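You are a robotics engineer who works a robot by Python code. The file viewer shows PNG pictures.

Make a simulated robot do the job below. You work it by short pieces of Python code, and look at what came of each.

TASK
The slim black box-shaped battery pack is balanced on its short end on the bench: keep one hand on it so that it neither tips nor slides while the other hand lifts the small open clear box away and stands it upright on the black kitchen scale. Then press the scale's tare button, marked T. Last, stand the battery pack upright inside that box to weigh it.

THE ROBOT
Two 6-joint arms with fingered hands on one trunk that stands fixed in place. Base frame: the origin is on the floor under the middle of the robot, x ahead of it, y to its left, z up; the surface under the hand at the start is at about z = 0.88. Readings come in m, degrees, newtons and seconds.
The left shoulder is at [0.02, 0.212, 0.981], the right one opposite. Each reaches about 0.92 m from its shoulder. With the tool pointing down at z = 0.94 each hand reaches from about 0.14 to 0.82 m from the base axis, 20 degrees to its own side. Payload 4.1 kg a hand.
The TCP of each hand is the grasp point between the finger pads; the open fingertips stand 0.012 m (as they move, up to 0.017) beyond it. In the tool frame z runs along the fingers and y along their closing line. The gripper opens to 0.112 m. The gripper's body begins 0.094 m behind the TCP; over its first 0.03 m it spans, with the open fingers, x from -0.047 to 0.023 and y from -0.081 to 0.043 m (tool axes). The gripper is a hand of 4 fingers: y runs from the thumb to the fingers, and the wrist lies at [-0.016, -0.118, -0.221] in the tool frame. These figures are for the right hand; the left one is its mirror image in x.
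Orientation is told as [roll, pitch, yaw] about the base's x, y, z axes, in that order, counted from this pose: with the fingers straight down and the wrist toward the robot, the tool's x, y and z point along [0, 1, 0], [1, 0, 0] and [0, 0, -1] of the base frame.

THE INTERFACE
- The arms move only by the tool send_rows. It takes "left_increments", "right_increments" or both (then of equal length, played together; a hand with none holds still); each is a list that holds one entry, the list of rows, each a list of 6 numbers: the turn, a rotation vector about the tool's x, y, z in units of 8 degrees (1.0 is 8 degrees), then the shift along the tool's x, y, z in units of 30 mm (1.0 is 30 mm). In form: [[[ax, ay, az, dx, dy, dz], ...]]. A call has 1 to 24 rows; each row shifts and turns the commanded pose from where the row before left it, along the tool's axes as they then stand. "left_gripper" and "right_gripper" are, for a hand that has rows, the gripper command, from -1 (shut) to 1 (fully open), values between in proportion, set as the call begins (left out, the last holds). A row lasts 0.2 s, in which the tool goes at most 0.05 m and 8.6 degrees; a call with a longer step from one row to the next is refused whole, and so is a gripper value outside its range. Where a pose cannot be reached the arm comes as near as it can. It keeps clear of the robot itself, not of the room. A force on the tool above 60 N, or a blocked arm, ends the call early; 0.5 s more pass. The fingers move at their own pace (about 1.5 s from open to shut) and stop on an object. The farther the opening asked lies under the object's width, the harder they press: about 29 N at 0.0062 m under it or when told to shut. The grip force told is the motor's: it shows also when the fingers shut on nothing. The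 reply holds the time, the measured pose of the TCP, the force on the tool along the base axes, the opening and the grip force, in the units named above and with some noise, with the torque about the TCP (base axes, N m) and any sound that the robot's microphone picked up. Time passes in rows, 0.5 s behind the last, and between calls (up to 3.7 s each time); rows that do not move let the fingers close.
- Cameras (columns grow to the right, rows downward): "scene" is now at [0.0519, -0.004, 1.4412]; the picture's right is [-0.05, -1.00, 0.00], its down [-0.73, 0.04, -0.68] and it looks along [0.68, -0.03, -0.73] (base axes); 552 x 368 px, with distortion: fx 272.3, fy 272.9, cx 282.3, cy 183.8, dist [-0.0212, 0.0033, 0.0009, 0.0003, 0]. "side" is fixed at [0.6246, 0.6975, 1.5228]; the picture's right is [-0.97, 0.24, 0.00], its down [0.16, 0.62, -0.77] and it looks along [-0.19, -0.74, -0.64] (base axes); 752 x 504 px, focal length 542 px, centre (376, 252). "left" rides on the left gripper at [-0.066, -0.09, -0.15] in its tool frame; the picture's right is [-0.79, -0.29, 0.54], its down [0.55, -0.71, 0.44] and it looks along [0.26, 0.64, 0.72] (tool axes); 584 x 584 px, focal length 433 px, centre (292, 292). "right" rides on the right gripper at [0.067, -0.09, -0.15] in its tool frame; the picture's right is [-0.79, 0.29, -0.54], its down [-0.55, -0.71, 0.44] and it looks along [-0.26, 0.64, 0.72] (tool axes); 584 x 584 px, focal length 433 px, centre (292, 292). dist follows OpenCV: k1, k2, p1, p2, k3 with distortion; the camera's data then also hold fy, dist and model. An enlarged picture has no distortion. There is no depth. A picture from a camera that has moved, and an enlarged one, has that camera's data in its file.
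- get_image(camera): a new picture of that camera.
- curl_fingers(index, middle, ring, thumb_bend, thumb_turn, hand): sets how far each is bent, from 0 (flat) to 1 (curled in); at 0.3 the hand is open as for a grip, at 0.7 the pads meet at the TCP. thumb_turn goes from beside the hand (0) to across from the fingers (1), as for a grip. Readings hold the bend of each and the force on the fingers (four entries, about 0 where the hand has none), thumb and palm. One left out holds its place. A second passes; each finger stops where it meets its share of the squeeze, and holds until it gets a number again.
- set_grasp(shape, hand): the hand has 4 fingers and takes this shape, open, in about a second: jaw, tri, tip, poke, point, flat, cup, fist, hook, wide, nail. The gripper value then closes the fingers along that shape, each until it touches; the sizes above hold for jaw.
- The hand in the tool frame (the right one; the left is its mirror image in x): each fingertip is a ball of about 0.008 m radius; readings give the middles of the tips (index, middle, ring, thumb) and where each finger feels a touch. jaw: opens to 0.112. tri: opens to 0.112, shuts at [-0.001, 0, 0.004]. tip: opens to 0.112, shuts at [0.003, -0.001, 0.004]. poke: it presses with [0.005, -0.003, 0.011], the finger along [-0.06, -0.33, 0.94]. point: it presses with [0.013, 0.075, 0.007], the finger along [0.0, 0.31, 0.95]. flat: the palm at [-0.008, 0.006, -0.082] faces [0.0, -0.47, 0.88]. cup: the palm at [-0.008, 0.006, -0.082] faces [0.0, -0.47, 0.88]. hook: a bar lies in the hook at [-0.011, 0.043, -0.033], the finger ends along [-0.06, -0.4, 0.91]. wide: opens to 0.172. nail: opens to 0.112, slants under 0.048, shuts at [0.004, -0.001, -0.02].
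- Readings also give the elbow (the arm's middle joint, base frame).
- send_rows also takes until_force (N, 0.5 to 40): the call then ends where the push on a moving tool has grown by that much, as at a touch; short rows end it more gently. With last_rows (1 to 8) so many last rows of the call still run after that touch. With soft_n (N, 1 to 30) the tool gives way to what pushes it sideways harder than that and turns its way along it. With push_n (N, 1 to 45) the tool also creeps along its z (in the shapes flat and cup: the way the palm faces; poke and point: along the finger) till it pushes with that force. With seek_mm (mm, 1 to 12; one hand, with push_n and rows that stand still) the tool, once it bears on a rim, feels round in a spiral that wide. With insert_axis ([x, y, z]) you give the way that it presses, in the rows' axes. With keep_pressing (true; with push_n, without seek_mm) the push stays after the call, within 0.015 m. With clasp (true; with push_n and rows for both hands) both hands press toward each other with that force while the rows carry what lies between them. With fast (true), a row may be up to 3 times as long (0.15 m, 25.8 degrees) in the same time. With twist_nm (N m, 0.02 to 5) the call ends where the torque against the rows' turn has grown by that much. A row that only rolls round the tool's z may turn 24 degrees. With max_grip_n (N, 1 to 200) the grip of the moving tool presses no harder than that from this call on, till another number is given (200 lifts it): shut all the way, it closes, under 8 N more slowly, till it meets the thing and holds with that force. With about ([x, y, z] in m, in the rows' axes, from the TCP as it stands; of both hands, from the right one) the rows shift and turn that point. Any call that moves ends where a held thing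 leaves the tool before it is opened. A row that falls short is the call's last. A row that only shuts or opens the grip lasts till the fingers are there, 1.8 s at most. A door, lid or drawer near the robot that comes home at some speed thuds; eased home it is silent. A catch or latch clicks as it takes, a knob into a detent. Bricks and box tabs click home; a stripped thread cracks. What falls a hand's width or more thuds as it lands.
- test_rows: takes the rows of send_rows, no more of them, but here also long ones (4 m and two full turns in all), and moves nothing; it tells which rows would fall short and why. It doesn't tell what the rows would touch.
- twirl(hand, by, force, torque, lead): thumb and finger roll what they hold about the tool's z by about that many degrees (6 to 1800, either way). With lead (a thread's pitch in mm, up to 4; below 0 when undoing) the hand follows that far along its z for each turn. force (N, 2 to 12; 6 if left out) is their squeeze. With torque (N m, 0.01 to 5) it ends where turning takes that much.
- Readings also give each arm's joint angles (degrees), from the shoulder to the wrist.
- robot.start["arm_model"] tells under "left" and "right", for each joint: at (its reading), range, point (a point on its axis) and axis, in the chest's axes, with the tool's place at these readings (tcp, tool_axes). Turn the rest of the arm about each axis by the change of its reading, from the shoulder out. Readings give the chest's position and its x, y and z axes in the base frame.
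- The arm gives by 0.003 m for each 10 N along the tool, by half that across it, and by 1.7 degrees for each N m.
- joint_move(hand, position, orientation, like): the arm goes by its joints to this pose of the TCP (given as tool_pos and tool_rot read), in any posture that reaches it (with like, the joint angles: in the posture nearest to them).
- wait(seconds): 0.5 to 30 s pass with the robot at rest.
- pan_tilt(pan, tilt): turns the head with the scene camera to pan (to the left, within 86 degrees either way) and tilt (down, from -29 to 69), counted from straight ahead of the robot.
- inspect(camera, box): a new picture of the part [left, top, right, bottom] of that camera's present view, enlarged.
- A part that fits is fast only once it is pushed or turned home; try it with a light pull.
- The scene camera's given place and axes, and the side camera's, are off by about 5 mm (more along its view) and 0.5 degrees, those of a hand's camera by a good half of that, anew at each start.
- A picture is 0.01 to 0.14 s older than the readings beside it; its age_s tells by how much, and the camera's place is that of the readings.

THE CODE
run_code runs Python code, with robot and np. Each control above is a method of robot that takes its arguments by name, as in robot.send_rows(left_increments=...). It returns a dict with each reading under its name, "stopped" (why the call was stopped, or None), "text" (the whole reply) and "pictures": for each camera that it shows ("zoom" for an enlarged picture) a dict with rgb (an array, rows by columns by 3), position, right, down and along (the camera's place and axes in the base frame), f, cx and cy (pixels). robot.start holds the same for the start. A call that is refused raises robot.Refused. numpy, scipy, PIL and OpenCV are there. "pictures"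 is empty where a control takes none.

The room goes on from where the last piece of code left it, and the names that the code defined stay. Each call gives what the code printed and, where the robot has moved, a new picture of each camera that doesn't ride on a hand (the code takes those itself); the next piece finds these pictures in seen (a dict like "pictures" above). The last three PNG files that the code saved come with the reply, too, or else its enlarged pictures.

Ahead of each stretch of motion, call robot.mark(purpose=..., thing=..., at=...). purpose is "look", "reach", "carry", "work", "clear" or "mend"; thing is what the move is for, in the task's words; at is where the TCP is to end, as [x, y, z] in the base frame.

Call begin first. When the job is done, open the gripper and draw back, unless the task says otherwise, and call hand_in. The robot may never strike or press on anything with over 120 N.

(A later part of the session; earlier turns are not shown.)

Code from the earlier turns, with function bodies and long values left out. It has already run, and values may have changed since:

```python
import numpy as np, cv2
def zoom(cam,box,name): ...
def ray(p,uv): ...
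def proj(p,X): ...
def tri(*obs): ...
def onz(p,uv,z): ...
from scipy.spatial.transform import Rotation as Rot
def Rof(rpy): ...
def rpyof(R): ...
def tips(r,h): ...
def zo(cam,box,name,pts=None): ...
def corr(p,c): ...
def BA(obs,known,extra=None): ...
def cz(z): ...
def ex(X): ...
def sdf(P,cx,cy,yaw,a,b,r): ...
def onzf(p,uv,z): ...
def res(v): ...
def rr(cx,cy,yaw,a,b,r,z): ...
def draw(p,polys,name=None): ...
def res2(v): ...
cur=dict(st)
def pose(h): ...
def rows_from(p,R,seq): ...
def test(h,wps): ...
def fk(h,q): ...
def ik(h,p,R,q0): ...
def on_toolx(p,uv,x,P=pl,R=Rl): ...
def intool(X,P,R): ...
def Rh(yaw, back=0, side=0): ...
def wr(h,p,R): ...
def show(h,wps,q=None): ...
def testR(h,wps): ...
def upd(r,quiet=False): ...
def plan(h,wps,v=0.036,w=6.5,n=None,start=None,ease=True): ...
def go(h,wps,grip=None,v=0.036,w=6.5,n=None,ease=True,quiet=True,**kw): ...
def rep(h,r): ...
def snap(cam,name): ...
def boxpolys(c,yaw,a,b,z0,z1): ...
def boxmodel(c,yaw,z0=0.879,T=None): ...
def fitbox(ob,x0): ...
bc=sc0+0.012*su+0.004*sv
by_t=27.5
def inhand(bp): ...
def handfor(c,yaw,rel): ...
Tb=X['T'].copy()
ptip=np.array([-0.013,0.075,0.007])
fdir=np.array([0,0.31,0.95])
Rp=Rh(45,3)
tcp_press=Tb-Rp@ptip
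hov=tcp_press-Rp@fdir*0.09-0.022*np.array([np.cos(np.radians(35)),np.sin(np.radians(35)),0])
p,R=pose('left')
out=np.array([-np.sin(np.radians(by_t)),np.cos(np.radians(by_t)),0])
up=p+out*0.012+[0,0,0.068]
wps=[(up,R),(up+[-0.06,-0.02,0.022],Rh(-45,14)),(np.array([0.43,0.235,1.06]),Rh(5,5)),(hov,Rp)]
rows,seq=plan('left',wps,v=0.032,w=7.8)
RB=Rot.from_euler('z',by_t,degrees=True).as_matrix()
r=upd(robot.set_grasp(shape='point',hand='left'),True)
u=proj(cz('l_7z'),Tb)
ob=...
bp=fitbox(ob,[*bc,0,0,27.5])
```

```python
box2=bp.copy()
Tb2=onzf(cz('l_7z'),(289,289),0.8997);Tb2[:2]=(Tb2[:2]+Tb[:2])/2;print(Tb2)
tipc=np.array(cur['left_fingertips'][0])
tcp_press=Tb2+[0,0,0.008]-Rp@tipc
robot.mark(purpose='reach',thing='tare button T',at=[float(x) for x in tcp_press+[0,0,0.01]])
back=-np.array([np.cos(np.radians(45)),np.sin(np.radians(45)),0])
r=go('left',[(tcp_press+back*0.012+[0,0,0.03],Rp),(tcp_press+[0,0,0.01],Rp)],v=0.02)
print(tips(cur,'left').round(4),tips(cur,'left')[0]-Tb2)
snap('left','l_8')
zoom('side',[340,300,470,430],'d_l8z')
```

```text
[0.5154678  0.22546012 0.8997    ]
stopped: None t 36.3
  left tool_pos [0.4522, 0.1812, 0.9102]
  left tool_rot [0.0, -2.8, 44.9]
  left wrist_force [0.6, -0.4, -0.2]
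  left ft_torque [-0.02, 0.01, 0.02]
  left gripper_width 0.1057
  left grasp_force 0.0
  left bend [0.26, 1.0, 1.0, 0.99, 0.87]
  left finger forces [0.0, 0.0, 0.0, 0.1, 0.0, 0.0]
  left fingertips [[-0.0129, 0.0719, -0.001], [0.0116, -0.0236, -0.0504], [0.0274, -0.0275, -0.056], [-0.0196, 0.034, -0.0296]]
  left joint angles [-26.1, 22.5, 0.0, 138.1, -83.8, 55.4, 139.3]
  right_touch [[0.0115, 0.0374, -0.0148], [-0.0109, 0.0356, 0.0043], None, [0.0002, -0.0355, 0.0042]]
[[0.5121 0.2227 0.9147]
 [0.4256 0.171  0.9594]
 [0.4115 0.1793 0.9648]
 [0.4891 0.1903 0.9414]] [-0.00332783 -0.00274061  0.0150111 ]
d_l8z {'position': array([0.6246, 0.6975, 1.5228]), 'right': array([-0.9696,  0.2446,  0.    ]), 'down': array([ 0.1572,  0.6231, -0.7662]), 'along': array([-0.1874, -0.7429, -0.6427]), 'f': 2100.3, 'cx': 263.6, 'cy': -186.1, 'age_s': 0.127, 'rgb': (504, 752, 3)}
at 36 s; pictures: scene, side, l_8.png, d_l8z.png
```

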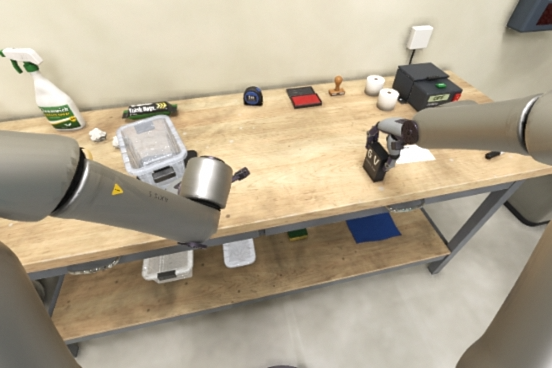

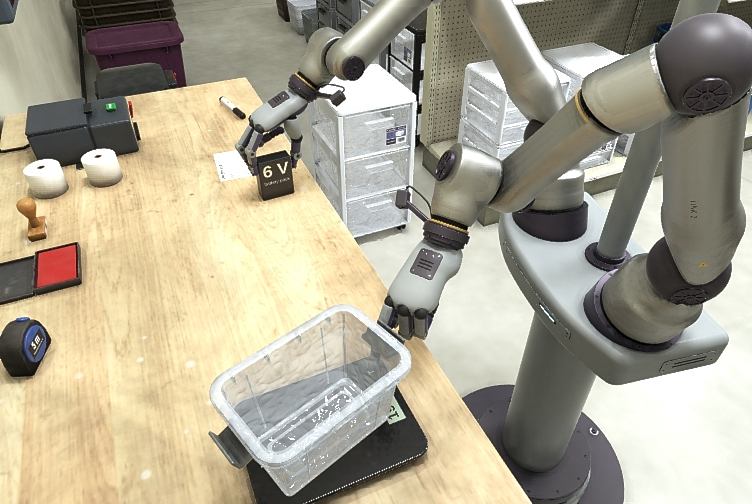

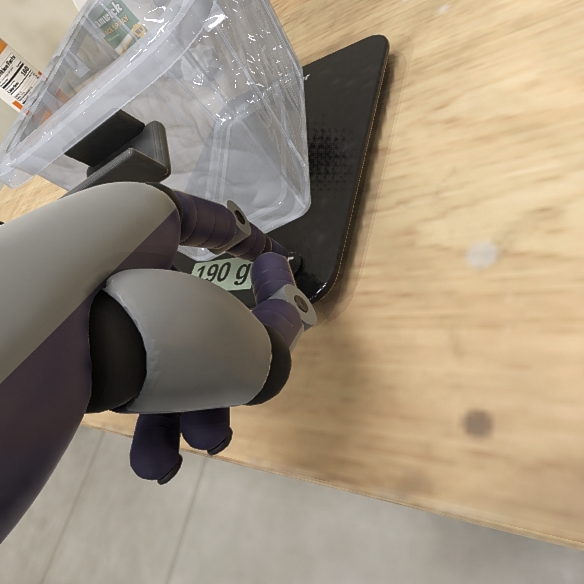

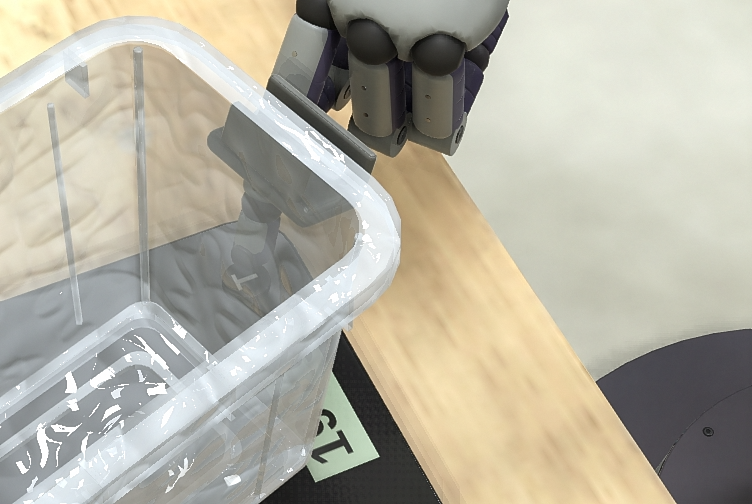

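```python
p,R=pose('left')
e=Tb2-tips(cur,'left')[0]
p1=p+[e[0],e[1],-0.002]
seq=[(p1,R)]+[(p1+[0,0,-0.002*k],R) for k in range(1,7)]
pe=seq[-1][0]
seq+=[(pe+[0,0,0.007],R),(pe+[0,0,0.016]+back*0.003,R)]
rows=rows_from(p,R,seq)
robot.mark(purpose='work',thing='tare button T',at=[float(x) for x in p1+[0,0,-0.007]])
r=upd(robot.send_rows(left_increments=[rows],until_force=5,last_rows=2));
print(tips(cur,'left')[0]-Tb2)
snap('left','l_9')
zoom('left',[170,200,340,330],'l_9z')
```

```text
time_s: 38.9
left_tool_pos: [0.4541, 0.1814, 0.9129]
left_tool_rot: [-0.1, -2.8, 44.9]
left_wrist_force: [0.5, -0.6, -0.6]
left_ft_torque: [0.0, 0.01, 0.0]
left_gripper_width: 0.0001
left_grasp_force: 0.1
left_shape: point
left_bend: [0.26, 1.0, 1.0, 0.99, 0.87]
left_finger forces: [0.0, 0.0, 0.1, 0.0, 0.1, 0.0]
left_fingertips: [[-0.0127, 0.072, 0.0005], [0.0116, -0.0236, -0.0504], [0.0274, -0.0275, -0.056], [-0.0196, 0.034, -0.0296]]
left_joint angles: [-26.1, 22.2, 0.0, 137.8, -83.5, 55.4, 138.6]
left_elbow: [0.1765, 0.2531, 1.3197]
right_tool_pos: [0.5941, -0.2942, 0.9491]
right_tool_rot: [0.0, -7.9, 13.8]
right_wrist_force: [0.5, -0.8, 0.4]
right_ft_torque: [-0.02, 0.04, 0.02]
right_gripper_width: 0.0665
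right_grasp_force: 6.2
right_shape: tri
right_bend: [0.45, 0.46, 1.0, 0.46, 1.0]
right_finger forces: [1.8, 3.7, 0.0, 0.0, 5.2, 0.0]
right_fingertips: [[0.0101, 0.0423, 0.0038], [-0.0103, 0.0415, 0.0046], [-0.0273, -0.0245, -0.0622], [0.0002, -0.0412, 0.0023]]
right_touch: [[0.0108, 0.038, -0.0152], [-0.0107, 0.0348, 0.0038], -, [0.0008, -0.0364, 0.0041]]
right_joint angles: [1.3, 22.5, 0.0, 105.7, -26.4, 9.2, 1.4]
right_elbow: [0.1956, -0.3281, 1.2894]
left joints allow a turn about the tool's z of: [60.0, -80.0]
chest position: [0.0001, 0.0002, 0.9805]
chest axes: [[1.0, 0.0, 0.0], [0.0, 1.0, 0.0], [0.0, 0.0, 1.0]]
head pan, tilt: [-2.8, 47.1]
heard: click
[-0.00144652 -0.00227808  0.01623992]
l_9z {'position': array([0.4301, 0.0657, 1.0573]), 'right': array([ 0.3777, -0.7437, -0.5517]), 'down': array([-0.8766, -0.0952, -0.4717]), 'along': array([ 0.2982,  0.6618, -0.6878]), 'f': 1487.8, 'cx': 419.1, 'cy': 384.8, 'age_s': 0.104, 'rgb': (584, 584, 3)}
at 39 s; pictures: scene, side, l_9.png, l_9z.png
```

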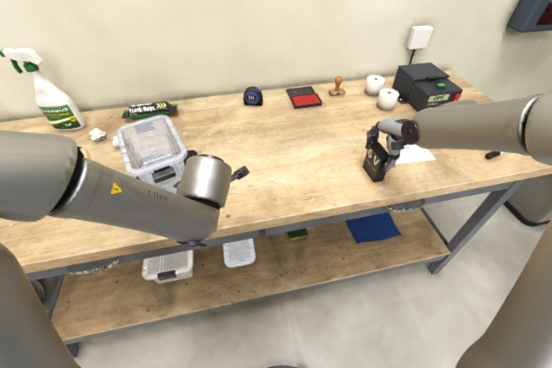

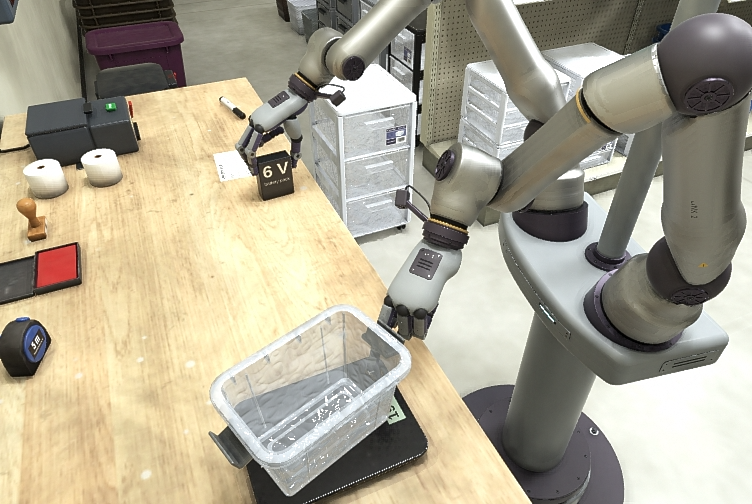

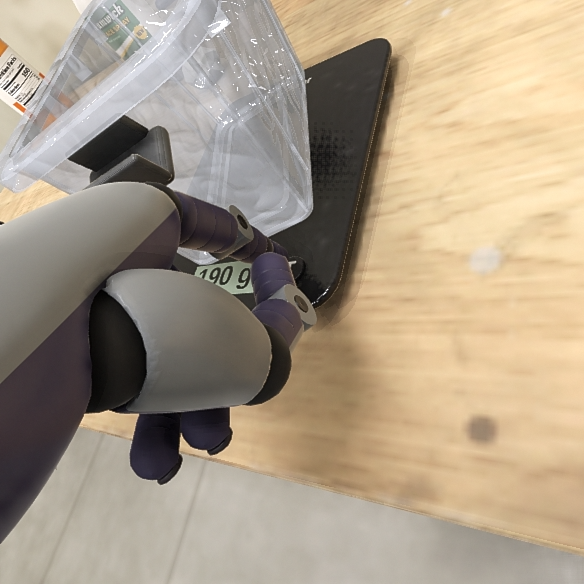

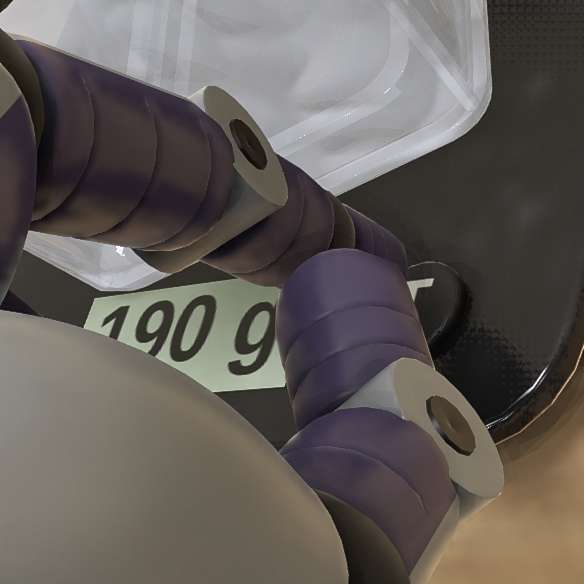

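```python
print(r['stopped'])
r=upd(robot.wait(seconds=1.0),True);print(r['time_s'],[l for l in r['text'].split('\n') if 'heard' in l])
zoom('left',[170,200,340,330],'l_9z')
```

```text
None
39.9 []
l_9z {'position': array([0.4302, 0.0657, 1.0573]), 'right': array([ 0.3778, -0.7435, -0.5518]), 'down': array([-0.8766, -0.0951, -0.4718]), 'along': array([ 0.2982,  0.662 , -0.6876]), 'f': 1487.8, 'cx': 419.1, 'cy': 384.8, 'age_s': 0.1, 'rgb': (584, 584, 3)}
at 40 s; pictures: scene, side, l_9z.png
```

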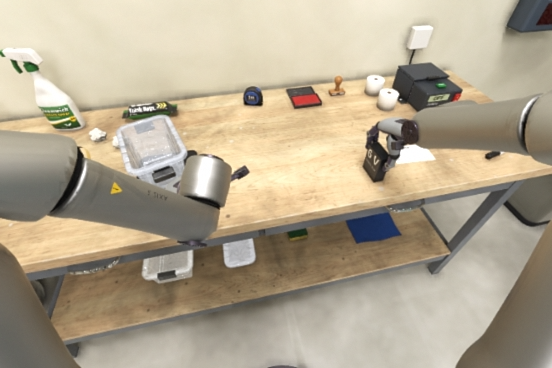

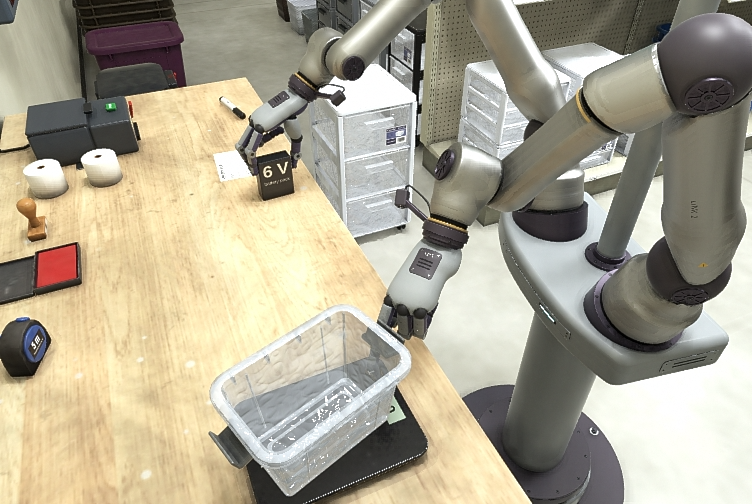

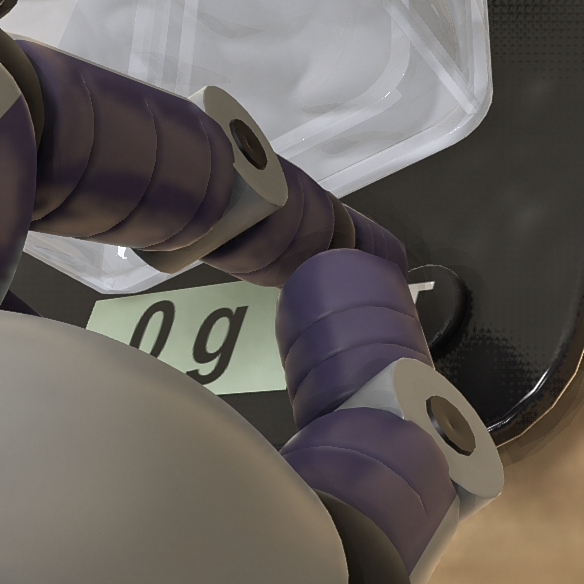

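```python
p,R=pose('left')
park=np.array([0.33,0.54,1.10]);Rpark=Rh(-30,0)
wl=[(p+back*0.05+[0,0,0.065],R),(np.array([0.385,0.23,1.07]),Rh(28,0)),(np.array([0.35,0.40,1.10]),Rh(-5,0)),(park,Rpark)]
rowsL,seqL=plan('left',wl,v=0.04,w=7)
print(len(rowsL),robot.test_rows(left_increments=[rowsL])['text'])
RB=Rot.from_euler('z',box2[5],degrees=True).as_matrix();bc2=np.r_[box2[:2],0.897]
print([np.round((q+Q@np.array([-0.013,0.072,0])-bc2)@RB,3).tolist() for q,Q in seqL[:10]])
# battery in right hand
pr,Rr=pose('right')
Rbat=Rot.from_euler('z',13.8,degrees=True).as_matrix();cb=np.array([0.5956,-0.2938,0.8785])
relb=(Rbat.T@(pr-cb),Rbat.T@Rr);print(relb[0])
def rhand(c,yaw,tilt=0,rel=None):
    rel=relb if rel is None else rel
    Rm=Rot.from_euler('z',yaw,degrees=True).as_matrix()
    return np.array(c)+Rm@rel[0],Rm@Rot.from_euler('y',-tilt,degrees=True).as_matrix()@rel[1]
tgt=bc2+RB@np.array([-0.010,0.003,0.003])
wr_=[(pr+[0,0,0.08],Rr),rhand([0.56,0,1.04],20,10),rhand(tgt+[-0.005,-0.005,0.145],29,17),rhand(tgt+[0,0,0.07],29,8),rhand(tgt,29,0)]
show('right',wr_)
rr_=rows_from(pr,Rr,wr_)
l1=rows_from(p,R,wl)
print(robot.test_rows(left_increments=[l1+[[0]*6]*len(rr_)],right_increments=[[[0]*6]*len(l1)+rr_])['text'])
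```

```text
16 every row is in reach
left fingertips at the last pose, as now bent (base frame): [[0.383, 0.493, 1.1], [0.312, 0.561, 1.15], [0.317, 0.577, 1.156], [0.347, 0.506, 1.13]]
[[-0.122, -0.034, 0.028], [-0.139, -0.042, 0.047], [-0.16, -0.045, 0.08], [-0.166, -0.032, 0.114], [-0.163, -0.012, 0.142], [-0.157, 0.011, 0.164], [-0.151, 0.037, 0.178], [-0.144, 0.063, 0.188], [-0.138, 0.089, 0.195], [-0.132, 0.116, 0.2]]
[-1.52826146e-03  6.64599024e-05  7.06000000e-02]
right [ 0.594 -0.294  1.029] [ 0. -8. 14.] [ -3.  19.  -0.  94. -16.  25.  -7.] cost 0.0 d 0.519
right [ 0.559 -0.     1.111] [ -0. -18.  20.] [-33.  20.   0. 109. -78.  22.  72.] cost 0.0 d 0.501
right [0.585 0.293 1.116] [  0. -25.  29.] [-52.  54.  -0.  65. -68.  30.  65.] cost 0.0 d 0.629
right [0.59  0.298 1.041] [  0. -16.  29.] [-51.  62.   0.  57. -52.  34.  51.] cost 0.0 d 0.639
right [0.59  0.298 0.971] [-0. -8. 29.] [-50.  69.   0.  49. -42.  40.  42.] cost 0.0 d 0.648
every row is in reach
left fingertips at the last pose, as now bent (base frame): [[0.383, 0.493, 1.1], [0.312, 0.561, 1.15], [0.317, 0.576, 1.157], [0.347, 0.505, 1.13]]
right fingertips at the last pose, as now bent (base frame): [[0.623, 0.328, 0.971], [0.632, 0.309, 0.97], [0.576, 0.259, 1.029], [0.555, 0.279, 0.961]]
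at 40 s; pictures: scene, side
```

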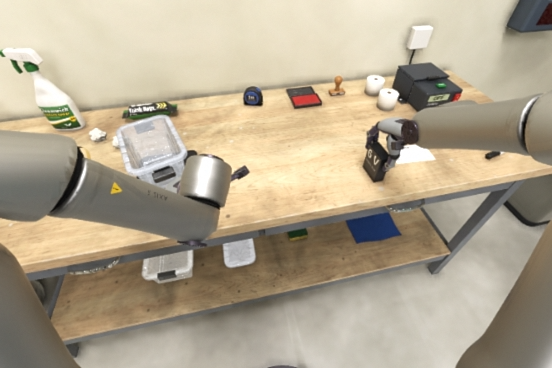

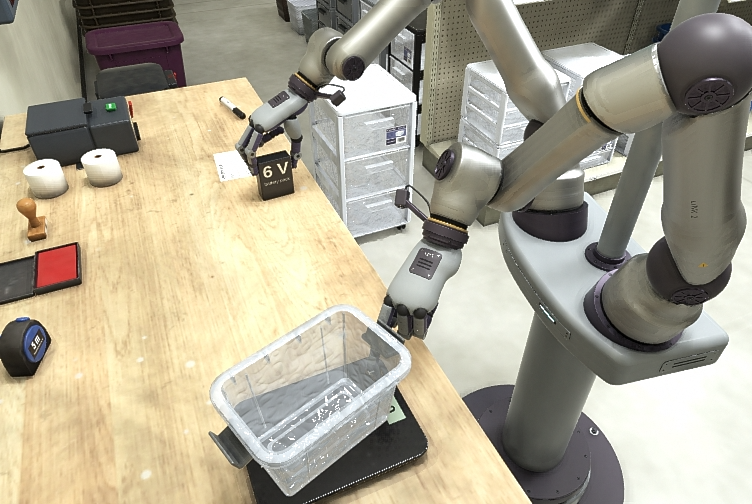

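```python
robot.mark(purpose='clear',thing='tare button T',at=[float(x) for x in park])
r=upd(robot.send_rows(left_increments=[rowsL]),True);rep('left',r)
pt_r,Rt_r=rhand(tgt,29,0)
robot.mark(purpose='carry',thing='battery pack',at=[float(x) for x in pt_r])
pr,Rr=pose('right')
rows,seq=plan('right',[(pr+[0,0,0.035],Rr)],v=0.02)
r=upd(robot.send_rows(right_increments=[[[0]*6]*2+rows],right_gripper=-1,max_grip_n=13),True);rep('right',r)
snap('right','r_5')
zoom('side',[225,95,335,215],'d_r5')
snap('left','l_10');
```

```text
stopped: None t 43.3
  left tool_pos [0.328, 0.5396, 1.1]
  left tool_rot [0.0, 0.0, -29.9]
  left wrist_force [-0.7, 1.0, -0.7]
  left ft_torque [-0.01, -0.01, 0.0]
  left gripper_width 0.0001
  left grasp_force 0.0
  left bend [0.26, 1.0, 1.0, 0.99, 0.87]
  left finger forces [0.0, 0.1, 0.0, 0.0, 0.0, 0.0]
  left fingertips [[-0.0127, 0.072, 0.0005], [0.0116, -0.0236, -0.0504], [0.0274, -0.0275, -0.056], [-0.0196, 0.034, -0.0296]]
  left joint angles [40.7, 4.4, 0.0, 70.0, 20.5, 81.6, -74.9]
  right_touch [[0.0108, 0.0381, -0.015], [-0.0111, 0.0349, 0.0047], None, [-0.0001, -0.0358, 0.0034]]
stopped: None t 44.8
  right tool_pos [0.5941, -0.2927, 0.9838]
  right tool_rot [0.0, -8.0, 13.8]
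  right wrist_force [-0.1, 0.1, -1.4]
  right ft_torque [-0.02, 0.02, -0.03]
  right gripper_width 0.0646
  right grasp_force 13.1
  right bend [0.46, 0.47, 1.0, 0.47, 1.0]
  right finger forces [5.4, 7.2, 0.0, 0.0, 12.4, 0.0]
  right fingertips [[0.0098, 0.0403, 0.0044], [-0.0109, 0.0401, 0.0037], [-0.0273, -0.0245, -0.0622], [-0.0005, -0.0413, 0.0029]]
  right joint angles [-0.7, 20.4, 0.0, 100.8, -19.7, 16.1, -4.3]
  right_touch [[0.0095, 0.0357, 0.003], [-0.0108, 0.035, 0.0042], None, [0.0, -0.0343, 0.0035]]
d_r5 {'position': array([0.6246, 0.6975, 1.5228]), 'right': array([-0.9696,  0.2446,  0.    ]), 'down': array([ 0.1572,  0.6231, -0.7662]), 'along': array([-0.1874, -0.7429, -0.6427]), 'f': 2275.4, 'cx': 779.2, 'cy': 659.4, 'age_s': 0.108, 'rgb': (504, 752, 3)}
at 45 s; pictures: scene, side, r_5.png, d_r5.png, l_10.png
```

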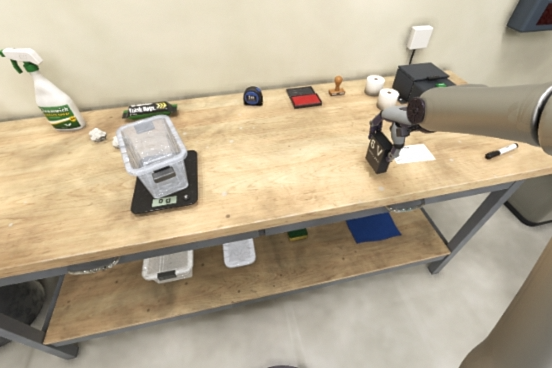

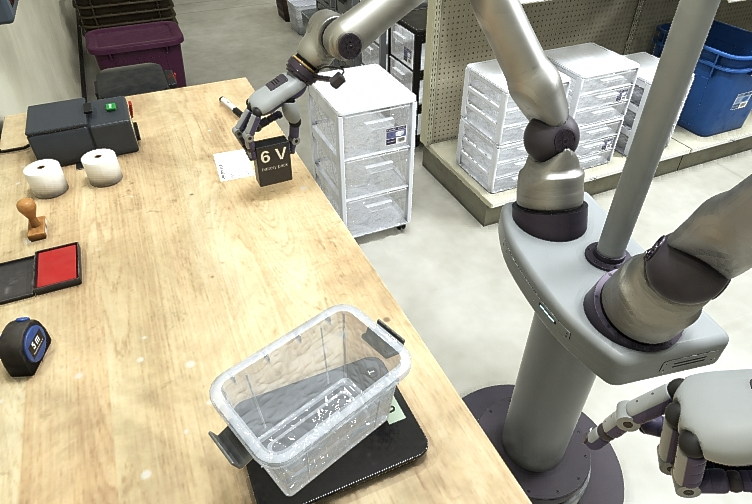

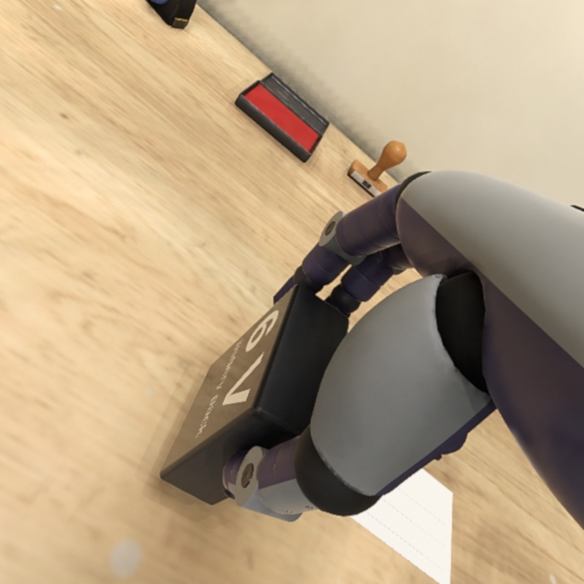

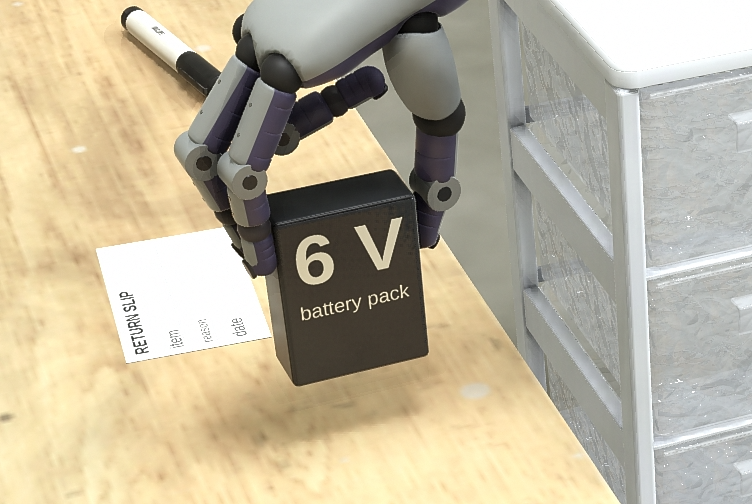

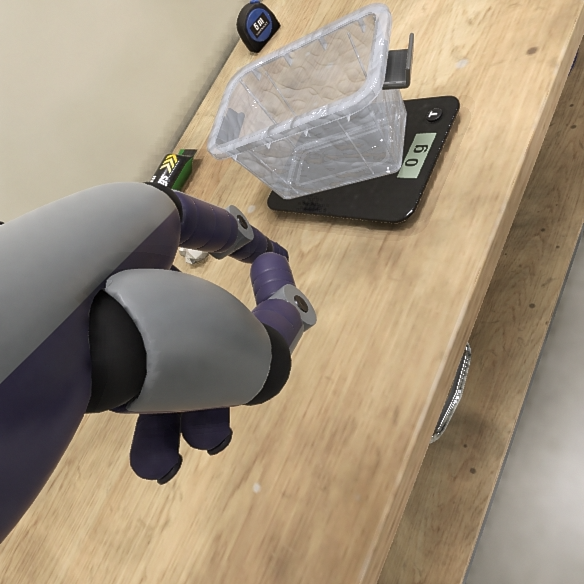

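```python
tgt=bc2+RB@np.array([-0.006,0.004,0.003]);yb=28.5
pt_r,Rt_r=rhand(tgt,yb,0)
hov=rhand(tgt+RB@np.array([-0.012,0,0.148]),yb,15)
wps=[rhand([0.585,-0.25,0.985],15,2),rhand([0.565,0.0,1.055],20,9),rhand([0.575,0.20,1.06],26,14),hov]
rows,seq=plan('right',wps,v=0.036,w=5)
print(len(rows),robot.test_rows(right_increments=[rows])['text'])
corn=np.array([relb[1].T@(np.array([sx*0.035,sy*0.015,0])-relb[0]) for sx in(1,-1) for sy in(1,-1)])
for q,Q in seq[-9:]:
    c=(q+corn@Q.T-bc2)@RB;print(c.min(0).round(3),c.max(0).round(3))
robot.mark(purpose='carry',thing='battery pack',at=[float(x) for x in pt_r])
r=upd(robot.send_rows(right_increments=[rows]),True);rep('right',r)
snap('right','r_6')
draw(cz('r_6'),boxmodel(bc2[:2],box2[5],0.897),'o_r6')
zoom('side',[190,200,470,504],'d_r6');
```

```text
20 every row is in reach
right fingertips at the last pose, as now bent (base frame): [[0.613, 0.323, 1.13], [0.623, 0.304, 1.13], [0.556, 0.248, 1.167], [0.551, 0.278, 1.099]]
[-0.173 -0.229  0.155] [-0.101 -0.192  0.168]
[-0.153 -0.197  0.156] [-0.082 -0.161  0.17 ]
[-0.133 -0.165  0.157] [-0.063 -0.131  0.171]
[-0.113 -0.134  0.157] [-0.044 -0.101  0.173]
[-0.093 -0.102  0.157] [-0.025 -0.07   0.174]
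[-0.074 -0.071  0.156] [-0.005 -0.04   0.173]
[-0.054 -0.04   0.151] [ 0.014 -0.01   0.169]
[-0.04  -0.021  0.147] [0.028 0.01  0.165]
[-0.034 -0.011  0.145] [0.034 0.02  0.163]
stopped: None t 49.3
  right tool_pos [0.5846, 0.2958, 1.1181]
  right tool_rot [-0.2, -22.7, 28.4]
  right wrist_force [-0.1, 0.4, -1.4]
  right ft_torque [0.0, 0.04, 0.03]
  right gripper_width 0.0645
  right grasp_force 12.6
  right bend [0.46, 0.47, 1.0, 0.47, 0.99]
  right finger forces [5.1, 6.8, 0.0, 0.0, 12.3, 0.0]
  right fingertips [[0.0098, 0.0403, 0.0044], [-0.0109, 0.0401, 0.0037], [-0.0273, -0.0245, -0.0622], [-0.0005, -0.0413, 0.0029]]
  right joint angles [-53.1, 56.2, 0.0, 58.5, -58.4, 34.5, 56.0]
  right_touch [[0.0096, 0.0361, 0.0032], [-0.0114, 0.0346, 0.0035], None, [-0.0002, -0.0351, 0.0042]]
d_r6 {'position': array([0.6246, 0.6975, 1.5228]), 'right': array([-0.9696,  0.2446,  0.    ]), 'down': array([ 0.1572,  0.6231, -0.7662]), 'along': array([-0.1874, -0.7429, -0.6427]), 'f': 898.2, 'cx': 452.3, 'cy': 86.2, 'age_s': 0.104, 'rgb': (504, 752, 3)}
at 49 s; pictures: scene, side, r_6.png, o_r6.png, d_r6.png
```

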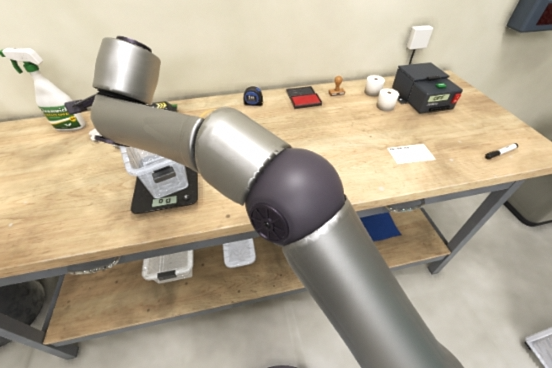

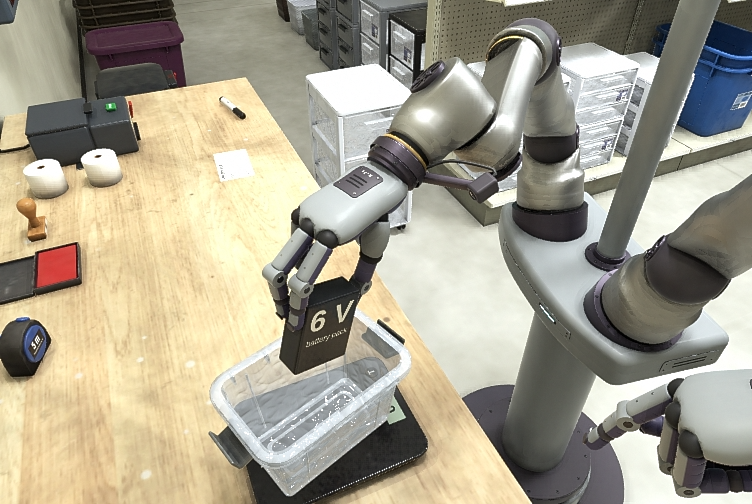

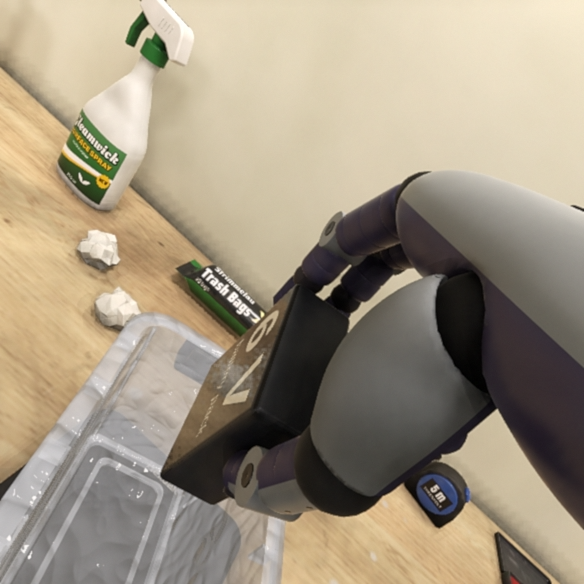

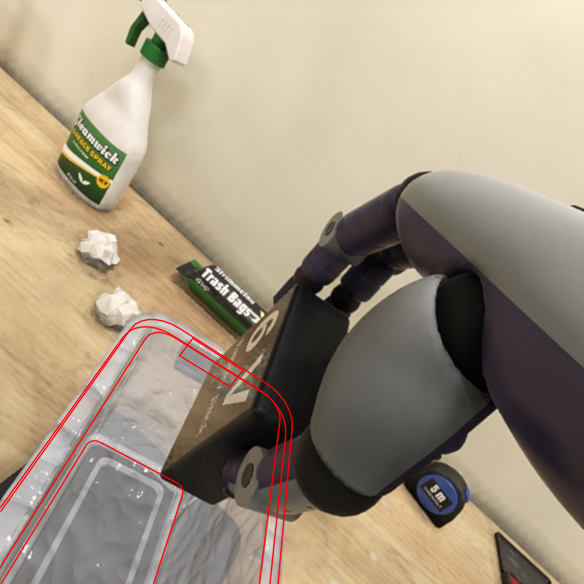

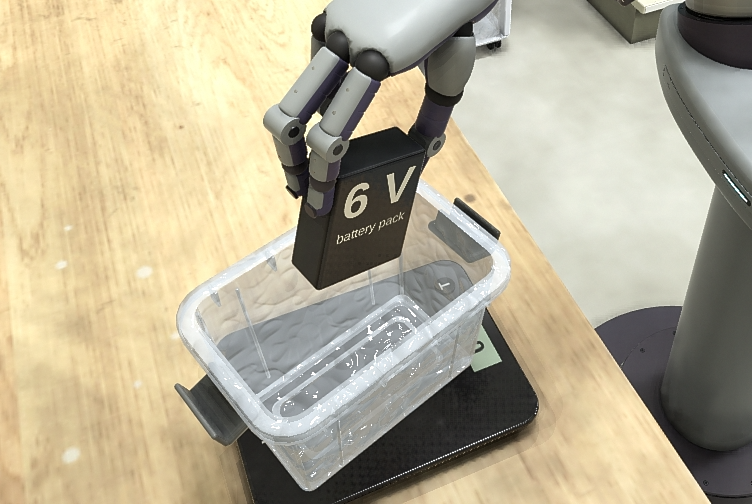

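```python
wps=[rhand(tgt+RB@np.array([-0.004,0,0.075]),yb,7.5),rhand(tgt+[0,0,0.030],yb,2.0),rhand(tgt+[0,0,0.011],yb,0)]
rows,seq=plan('right',wps,v=0.018,w=3)
tr=robot.test_rows(right_increments=[rows])['text'];print(len(rows),tr)
assert 'every row is in reach' in tr
robot.mark(purpose='carry',thing='battery pack',at=[float(x) for x in pt_r])
r=upd(robot.send_rows(right_increments=[rows]),True);rep('right',r)
p,R=pose('right')
Rm=R@relb[1].T;print('pack rpy',Rot.from_matrix(Rm).as_euler('xyz',degrees=True).round(1),'base',((p-Rm@relb[0]-bc2)@RB).round(4))
snap('right','r_7');snap('left','l_11')
zoom('side',[190,260,470,504],'d_r7');
```

```text
10 every row is in reach
right fingertips at the last pose, as now bent (base frame): [[0.624, 0.329, 0.983], [0.633, 0.311, 0.983], [0.577, 0.261, 1.04], [0.557, 0.282, 0.973]]
stopped: None t 51.7
  right tool_pos [0.5913, 0.2999, 0.9804]
  right tool_rot [0.1, -8.3, 28.4]
  right wrist_force [1.1, 0.0, -2.0]
  right ft_torque [0.0, 0.0, -0.03]
  right gripper_width 0.0638
  right grasp_force 13.3
  right bend [0.46, 0.47, 1.0, 0.47, 1.0]
  right finger forces [4.9, 7.3, 0.1, 0.0, 12.2, 0.0]
  right fingertips [[0.0098, 0.0403, 0.0044], [-0.0109, 0.0401, 0.0037], [-0.0273, -0.0245, -0.0622], [-0.0005, -0.0413, 0.0029]]
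  right joint angles [-50.5, 69.9, 0.0, 45.3, -40.3, 41.9, 40.2]
  right_touch [[0.0098, 0.036, 0.0034], [-0.0105, 0.0346, 0.0035], None, [0.0001, -0.0353, 0.0036]]
pack rpy [ 0.1 -0.4 28.4] base [-0.008   0.0041  0.0128]
d_r7 {'position': array([0.6246, 0.6975, 1.5228]), 'right': array([-0.9696,  0.2446,  0.    ]), 'down': array([ 0.1572,  0.6231, -0.7662]), 'along': array([-0.1874, -0.7429, -0.6427]), 'f': 1119.0, 'cx': 471.0, 'cy': -16.5, 'age_s': 0.126, 'rgb': (504, 752, 3)}
at 52 s; pictures: scene, side, r_7.png, l_11.png, d_r7.png
```

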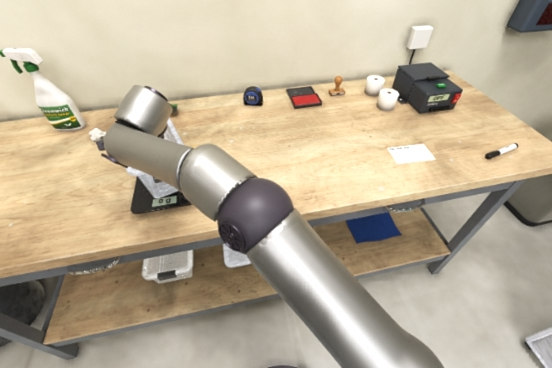

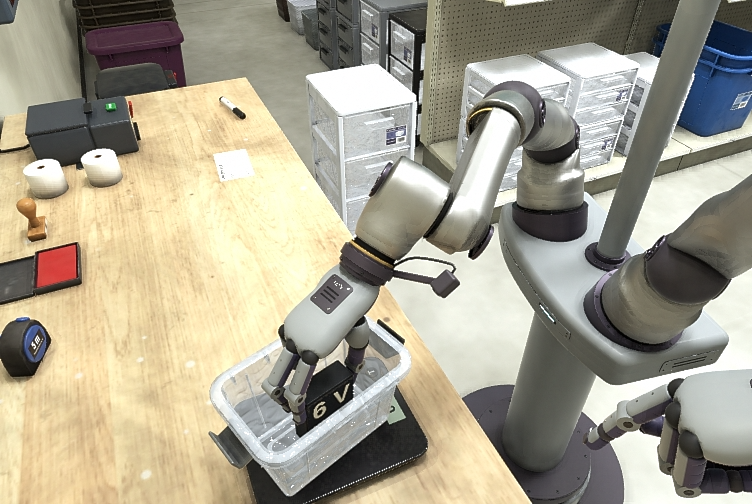

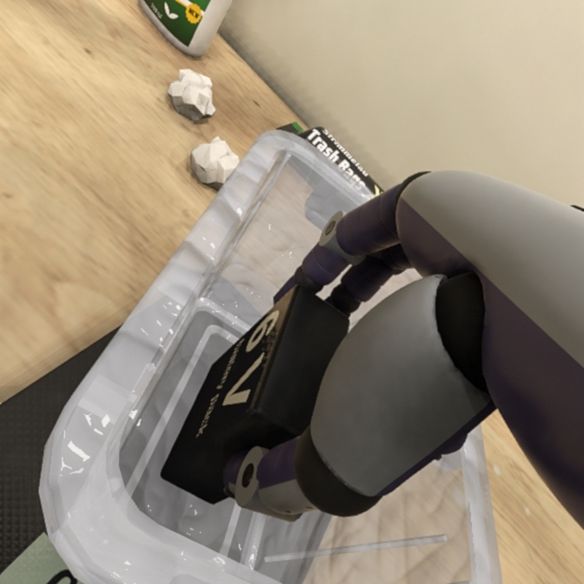

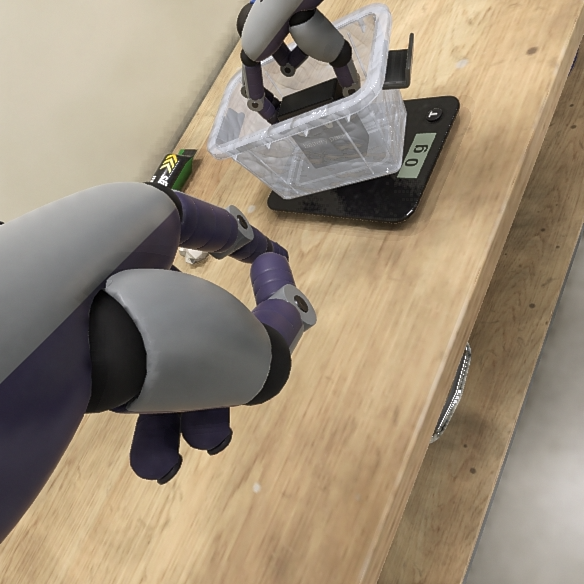

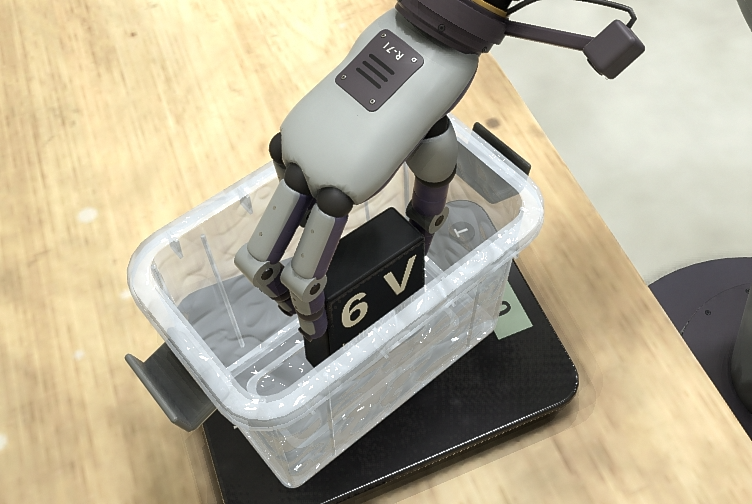

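```python
p,R=pose('right')
robot.mark(purpose='carry',thing='battery pack',at=[float(x) for x in pt_r])
r=go('right',[(p+[0,0,-0.016]+RB@np.array([0.001,0,0]),Rt_r)],n=9,ease=False,until_force=3)
p,R=pose('right')
Rm=R@relb[1].T;print('pack rpy',Rot.from_matrix(Rm).as_euler('xyz',degrees=True).round(1),'base',((p-Rm@relb[0]-bc2)@RB).round(4))
snap('right','r_8');zoom('left',[200,0,470,240],'l_12z');
```

```text
stopped: stopped in row 9 (right hand): the force on the tool changed by as much as was asked; the commanded pose now lies on the row's line, as far along as the tool got t 53.9
  right tool_pos [0.5942, 0.3012, 0.9719]
  right tool_rot [0.2, -7.8, 28.7]
  right wrist_force [-0.1, -0.7, -0.7]
  right ft_torque [-0.04, 0.02, 0.01]
  right gripper_width 0.0635
  right grasp_force 13.0
  right bend [0.46, 0.47, 1.0, 0.48, 1.0]
  right finger forces [5.2, 7.2, 0.1, 0.1, 12.6, 0.0]
  right fingertips [[0.0098, 0.0403, 0.0044], [-0.0116, 0.0398, 0.0048], [-0.0273, -0.0245, -0.0622], [-0.0005, -0.0413, 0.0029]]
  right joint angles [-50.2, 70.6, 0.0, 45.2, -40.0, 41.5, 39.8]
  right_touch [[0.0103, 0.0364, 0.0032], [-0.0106, 0.0351, 0.0034], None, [-0.0001, -0.035, 0.0032]]
pack rpy [ 0.2  0.1 28.7] base [-0.0055  0.004   0.0043]
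l_12z {'position': array([0.2162, 0.5269, 1.2505]), 'right': array([-0.6422, -0.5453, -0.5388]), 'down': array([-0.3429,  0.833 , -0.4343]), 'along': array([ 0.6856, -0.0941, -0.7218]), 'f': 936.7, 'cx': 199.0, 'cy': 631.6, 'age_s': 0.122, 'rgb': (584, 584, 3)}
at 54 s; pictures: scene, side, r_8.png, l_12z.png
```

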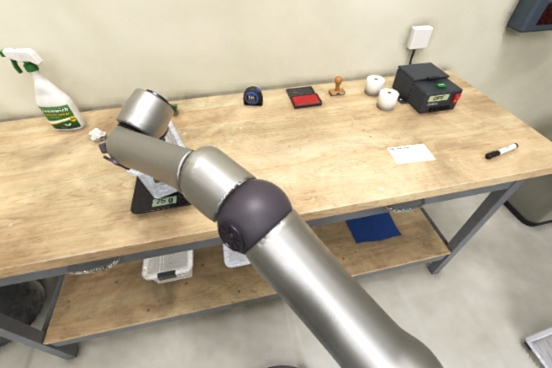

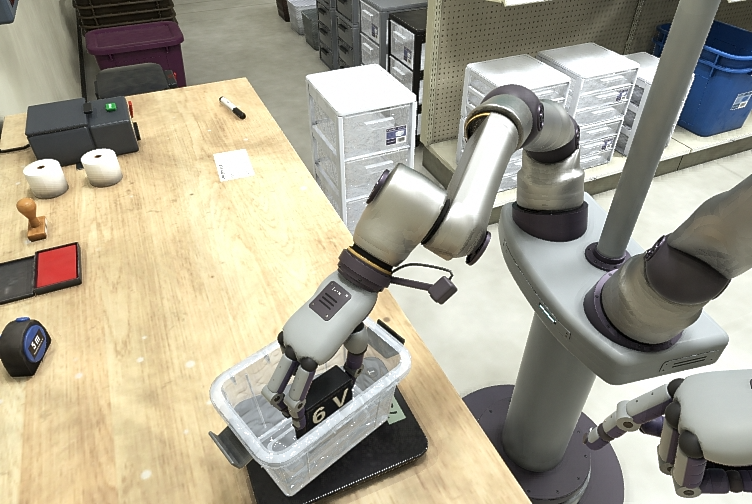

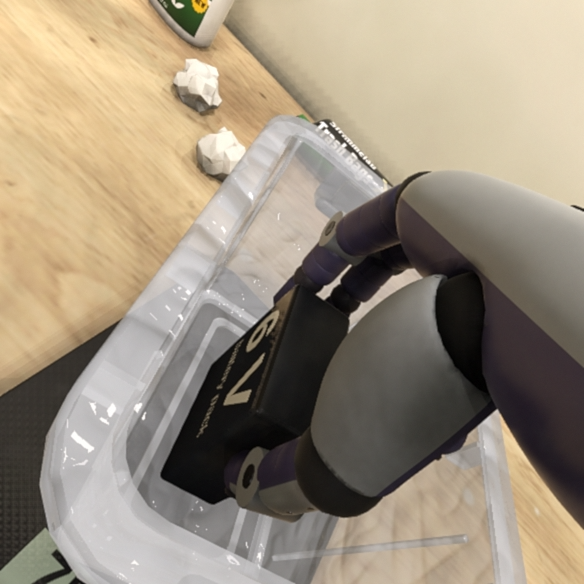

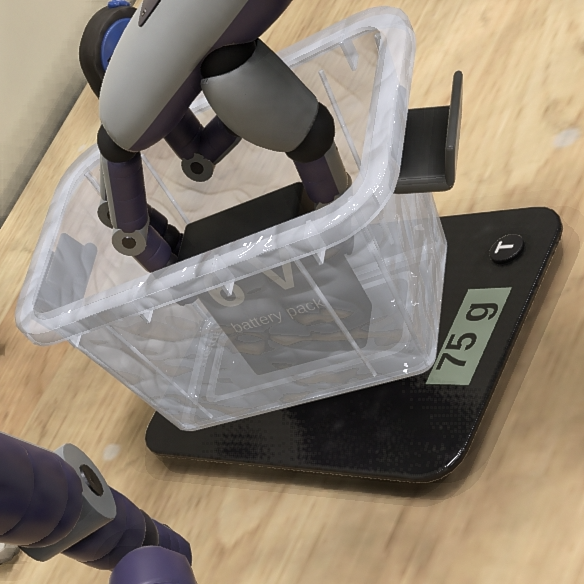

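```python
p,R=pose('right')
def tl(t): return RB@Rot.from_euler('y',-t,degrees=True).as_matrix()@RB.T@R
wps=[(p+[0,0,0.035]+RB@np.array([0.001,0,0]),tl(3.5)),(p+[0,0,0.10]+RB@np.array([-0.006,0,0]),tl(11))]
rows,seq=plan('right',wps,v=0.022,w=3)
tr=robot.test_rows(right_increments=[rows])['text'];print(len(rows),tr)
assert 'every row is in reach' in tr
robot.mark(purpose='clear',thing='battery pack',at=[float(x) for x in wps[-1][0]])
r=upd(robot.send_rows(right_increments=[[[0]*6]*3],right_gripper=0.57),True);rep('right',r)
print(((tips(cur,'right')-bc2)@RB).round(4))
if r['right_gripper_width']>0.082 and max(r['right_finger forces'])<0.5:
    r=upd(robot.send_rows(right_increments=[rows]),True);rep('right',r)
    print([l for l in r['text'].split('\n') if 'heard' in l])
snap('right','r_9');zoom('left',[200,0,470,240],'l_13z');
```

```text
7 every row is in reach
right fingertips at the last pose, as now bent (base frame): [[0.618, 0.327, 1.08], [0.628, 0.308, 1.079], [0.563, 0.254, 1.123], [0.555, 0.281, 1.055]]
stopped: None t 55.4
  right tool_pos [0.5942, 0.3012, 0.972]
  right tool_rot [0.1, -7.9, 28.7]
  right wrist_force [-0.1, -1.0, -0.5]
  right ft_torque [-0.01, -0.03, -0.04]
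  right gripper_width 0.0878
  right grasp_force 0.0
  right bend [0.38, 0.38, 0.94, 0.39, 0.99]
  right finger forces [0.0, 0.0, 0.0, 0.1, 0.0, 0.1]
  right fingertips [[0.0109, 0.0526, 0.0039], [-0.0112, 0.0524, 0.0049], [-0.0269, -0.0213, -0.0463], [0.0, -0.0536, 0.0027]]
  right joint angles [-50.2, 70.5, 0.0, 45.6, -40.3, 41.3, 40.1]
[[ 0.0455  0.0158  0.0784]
 [ 0.0459 -0.0062  0.0773]
 [-0.0338 -0.0237  0.1179]
 [-0.0596  0.0027  0.065 ]]
stopped: None t 57.2
  right tool_pos [0.5868, 0.2998, 1.0708]
  right tool_rot [-0.2, -18.8, 28.6]
  right wrist_force [0.3, -0.2, 0.1]
  right ft_torque [0.0, -0.05, 0.0]
  right gripper_width 0.0878
  right grasp_force 0.1
  right bend [0.38, 0.38, 0.94, 0.39, 0.99]
  right finger forces [0.0, 0.1, 0.0, 0.0, 0.0, 0.0]
  right fingertips [[0.0109, 0.0526, 0.0039], [-0.0112, 0.0524, 0.0049], [-0.0278, -0.022, -0.045], [0.0, -0.0536, 0.0027]]
  right joint angles [-52.1, 59.5, 0.0, 58.0, -55.6, 34.3, 54.2]
[]
l_13z {'position': array([0.2161, 0.5269, 1.2505]), 'right': array([-0.6422, -0.5453, -0.5387]), 'down': array([-0.3429,  0.8329, -0.4343]), 'along': array([ 0.6856, -0.0942, -0.7219]), 'f': 936.7, 'cx': 199.0, 'cy': 631.6, 'age_s': 0.113, 'rgb': (584, 584, 3)}
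at 57 s; pictures: scene, side, r_9.png, l_13z.png
```

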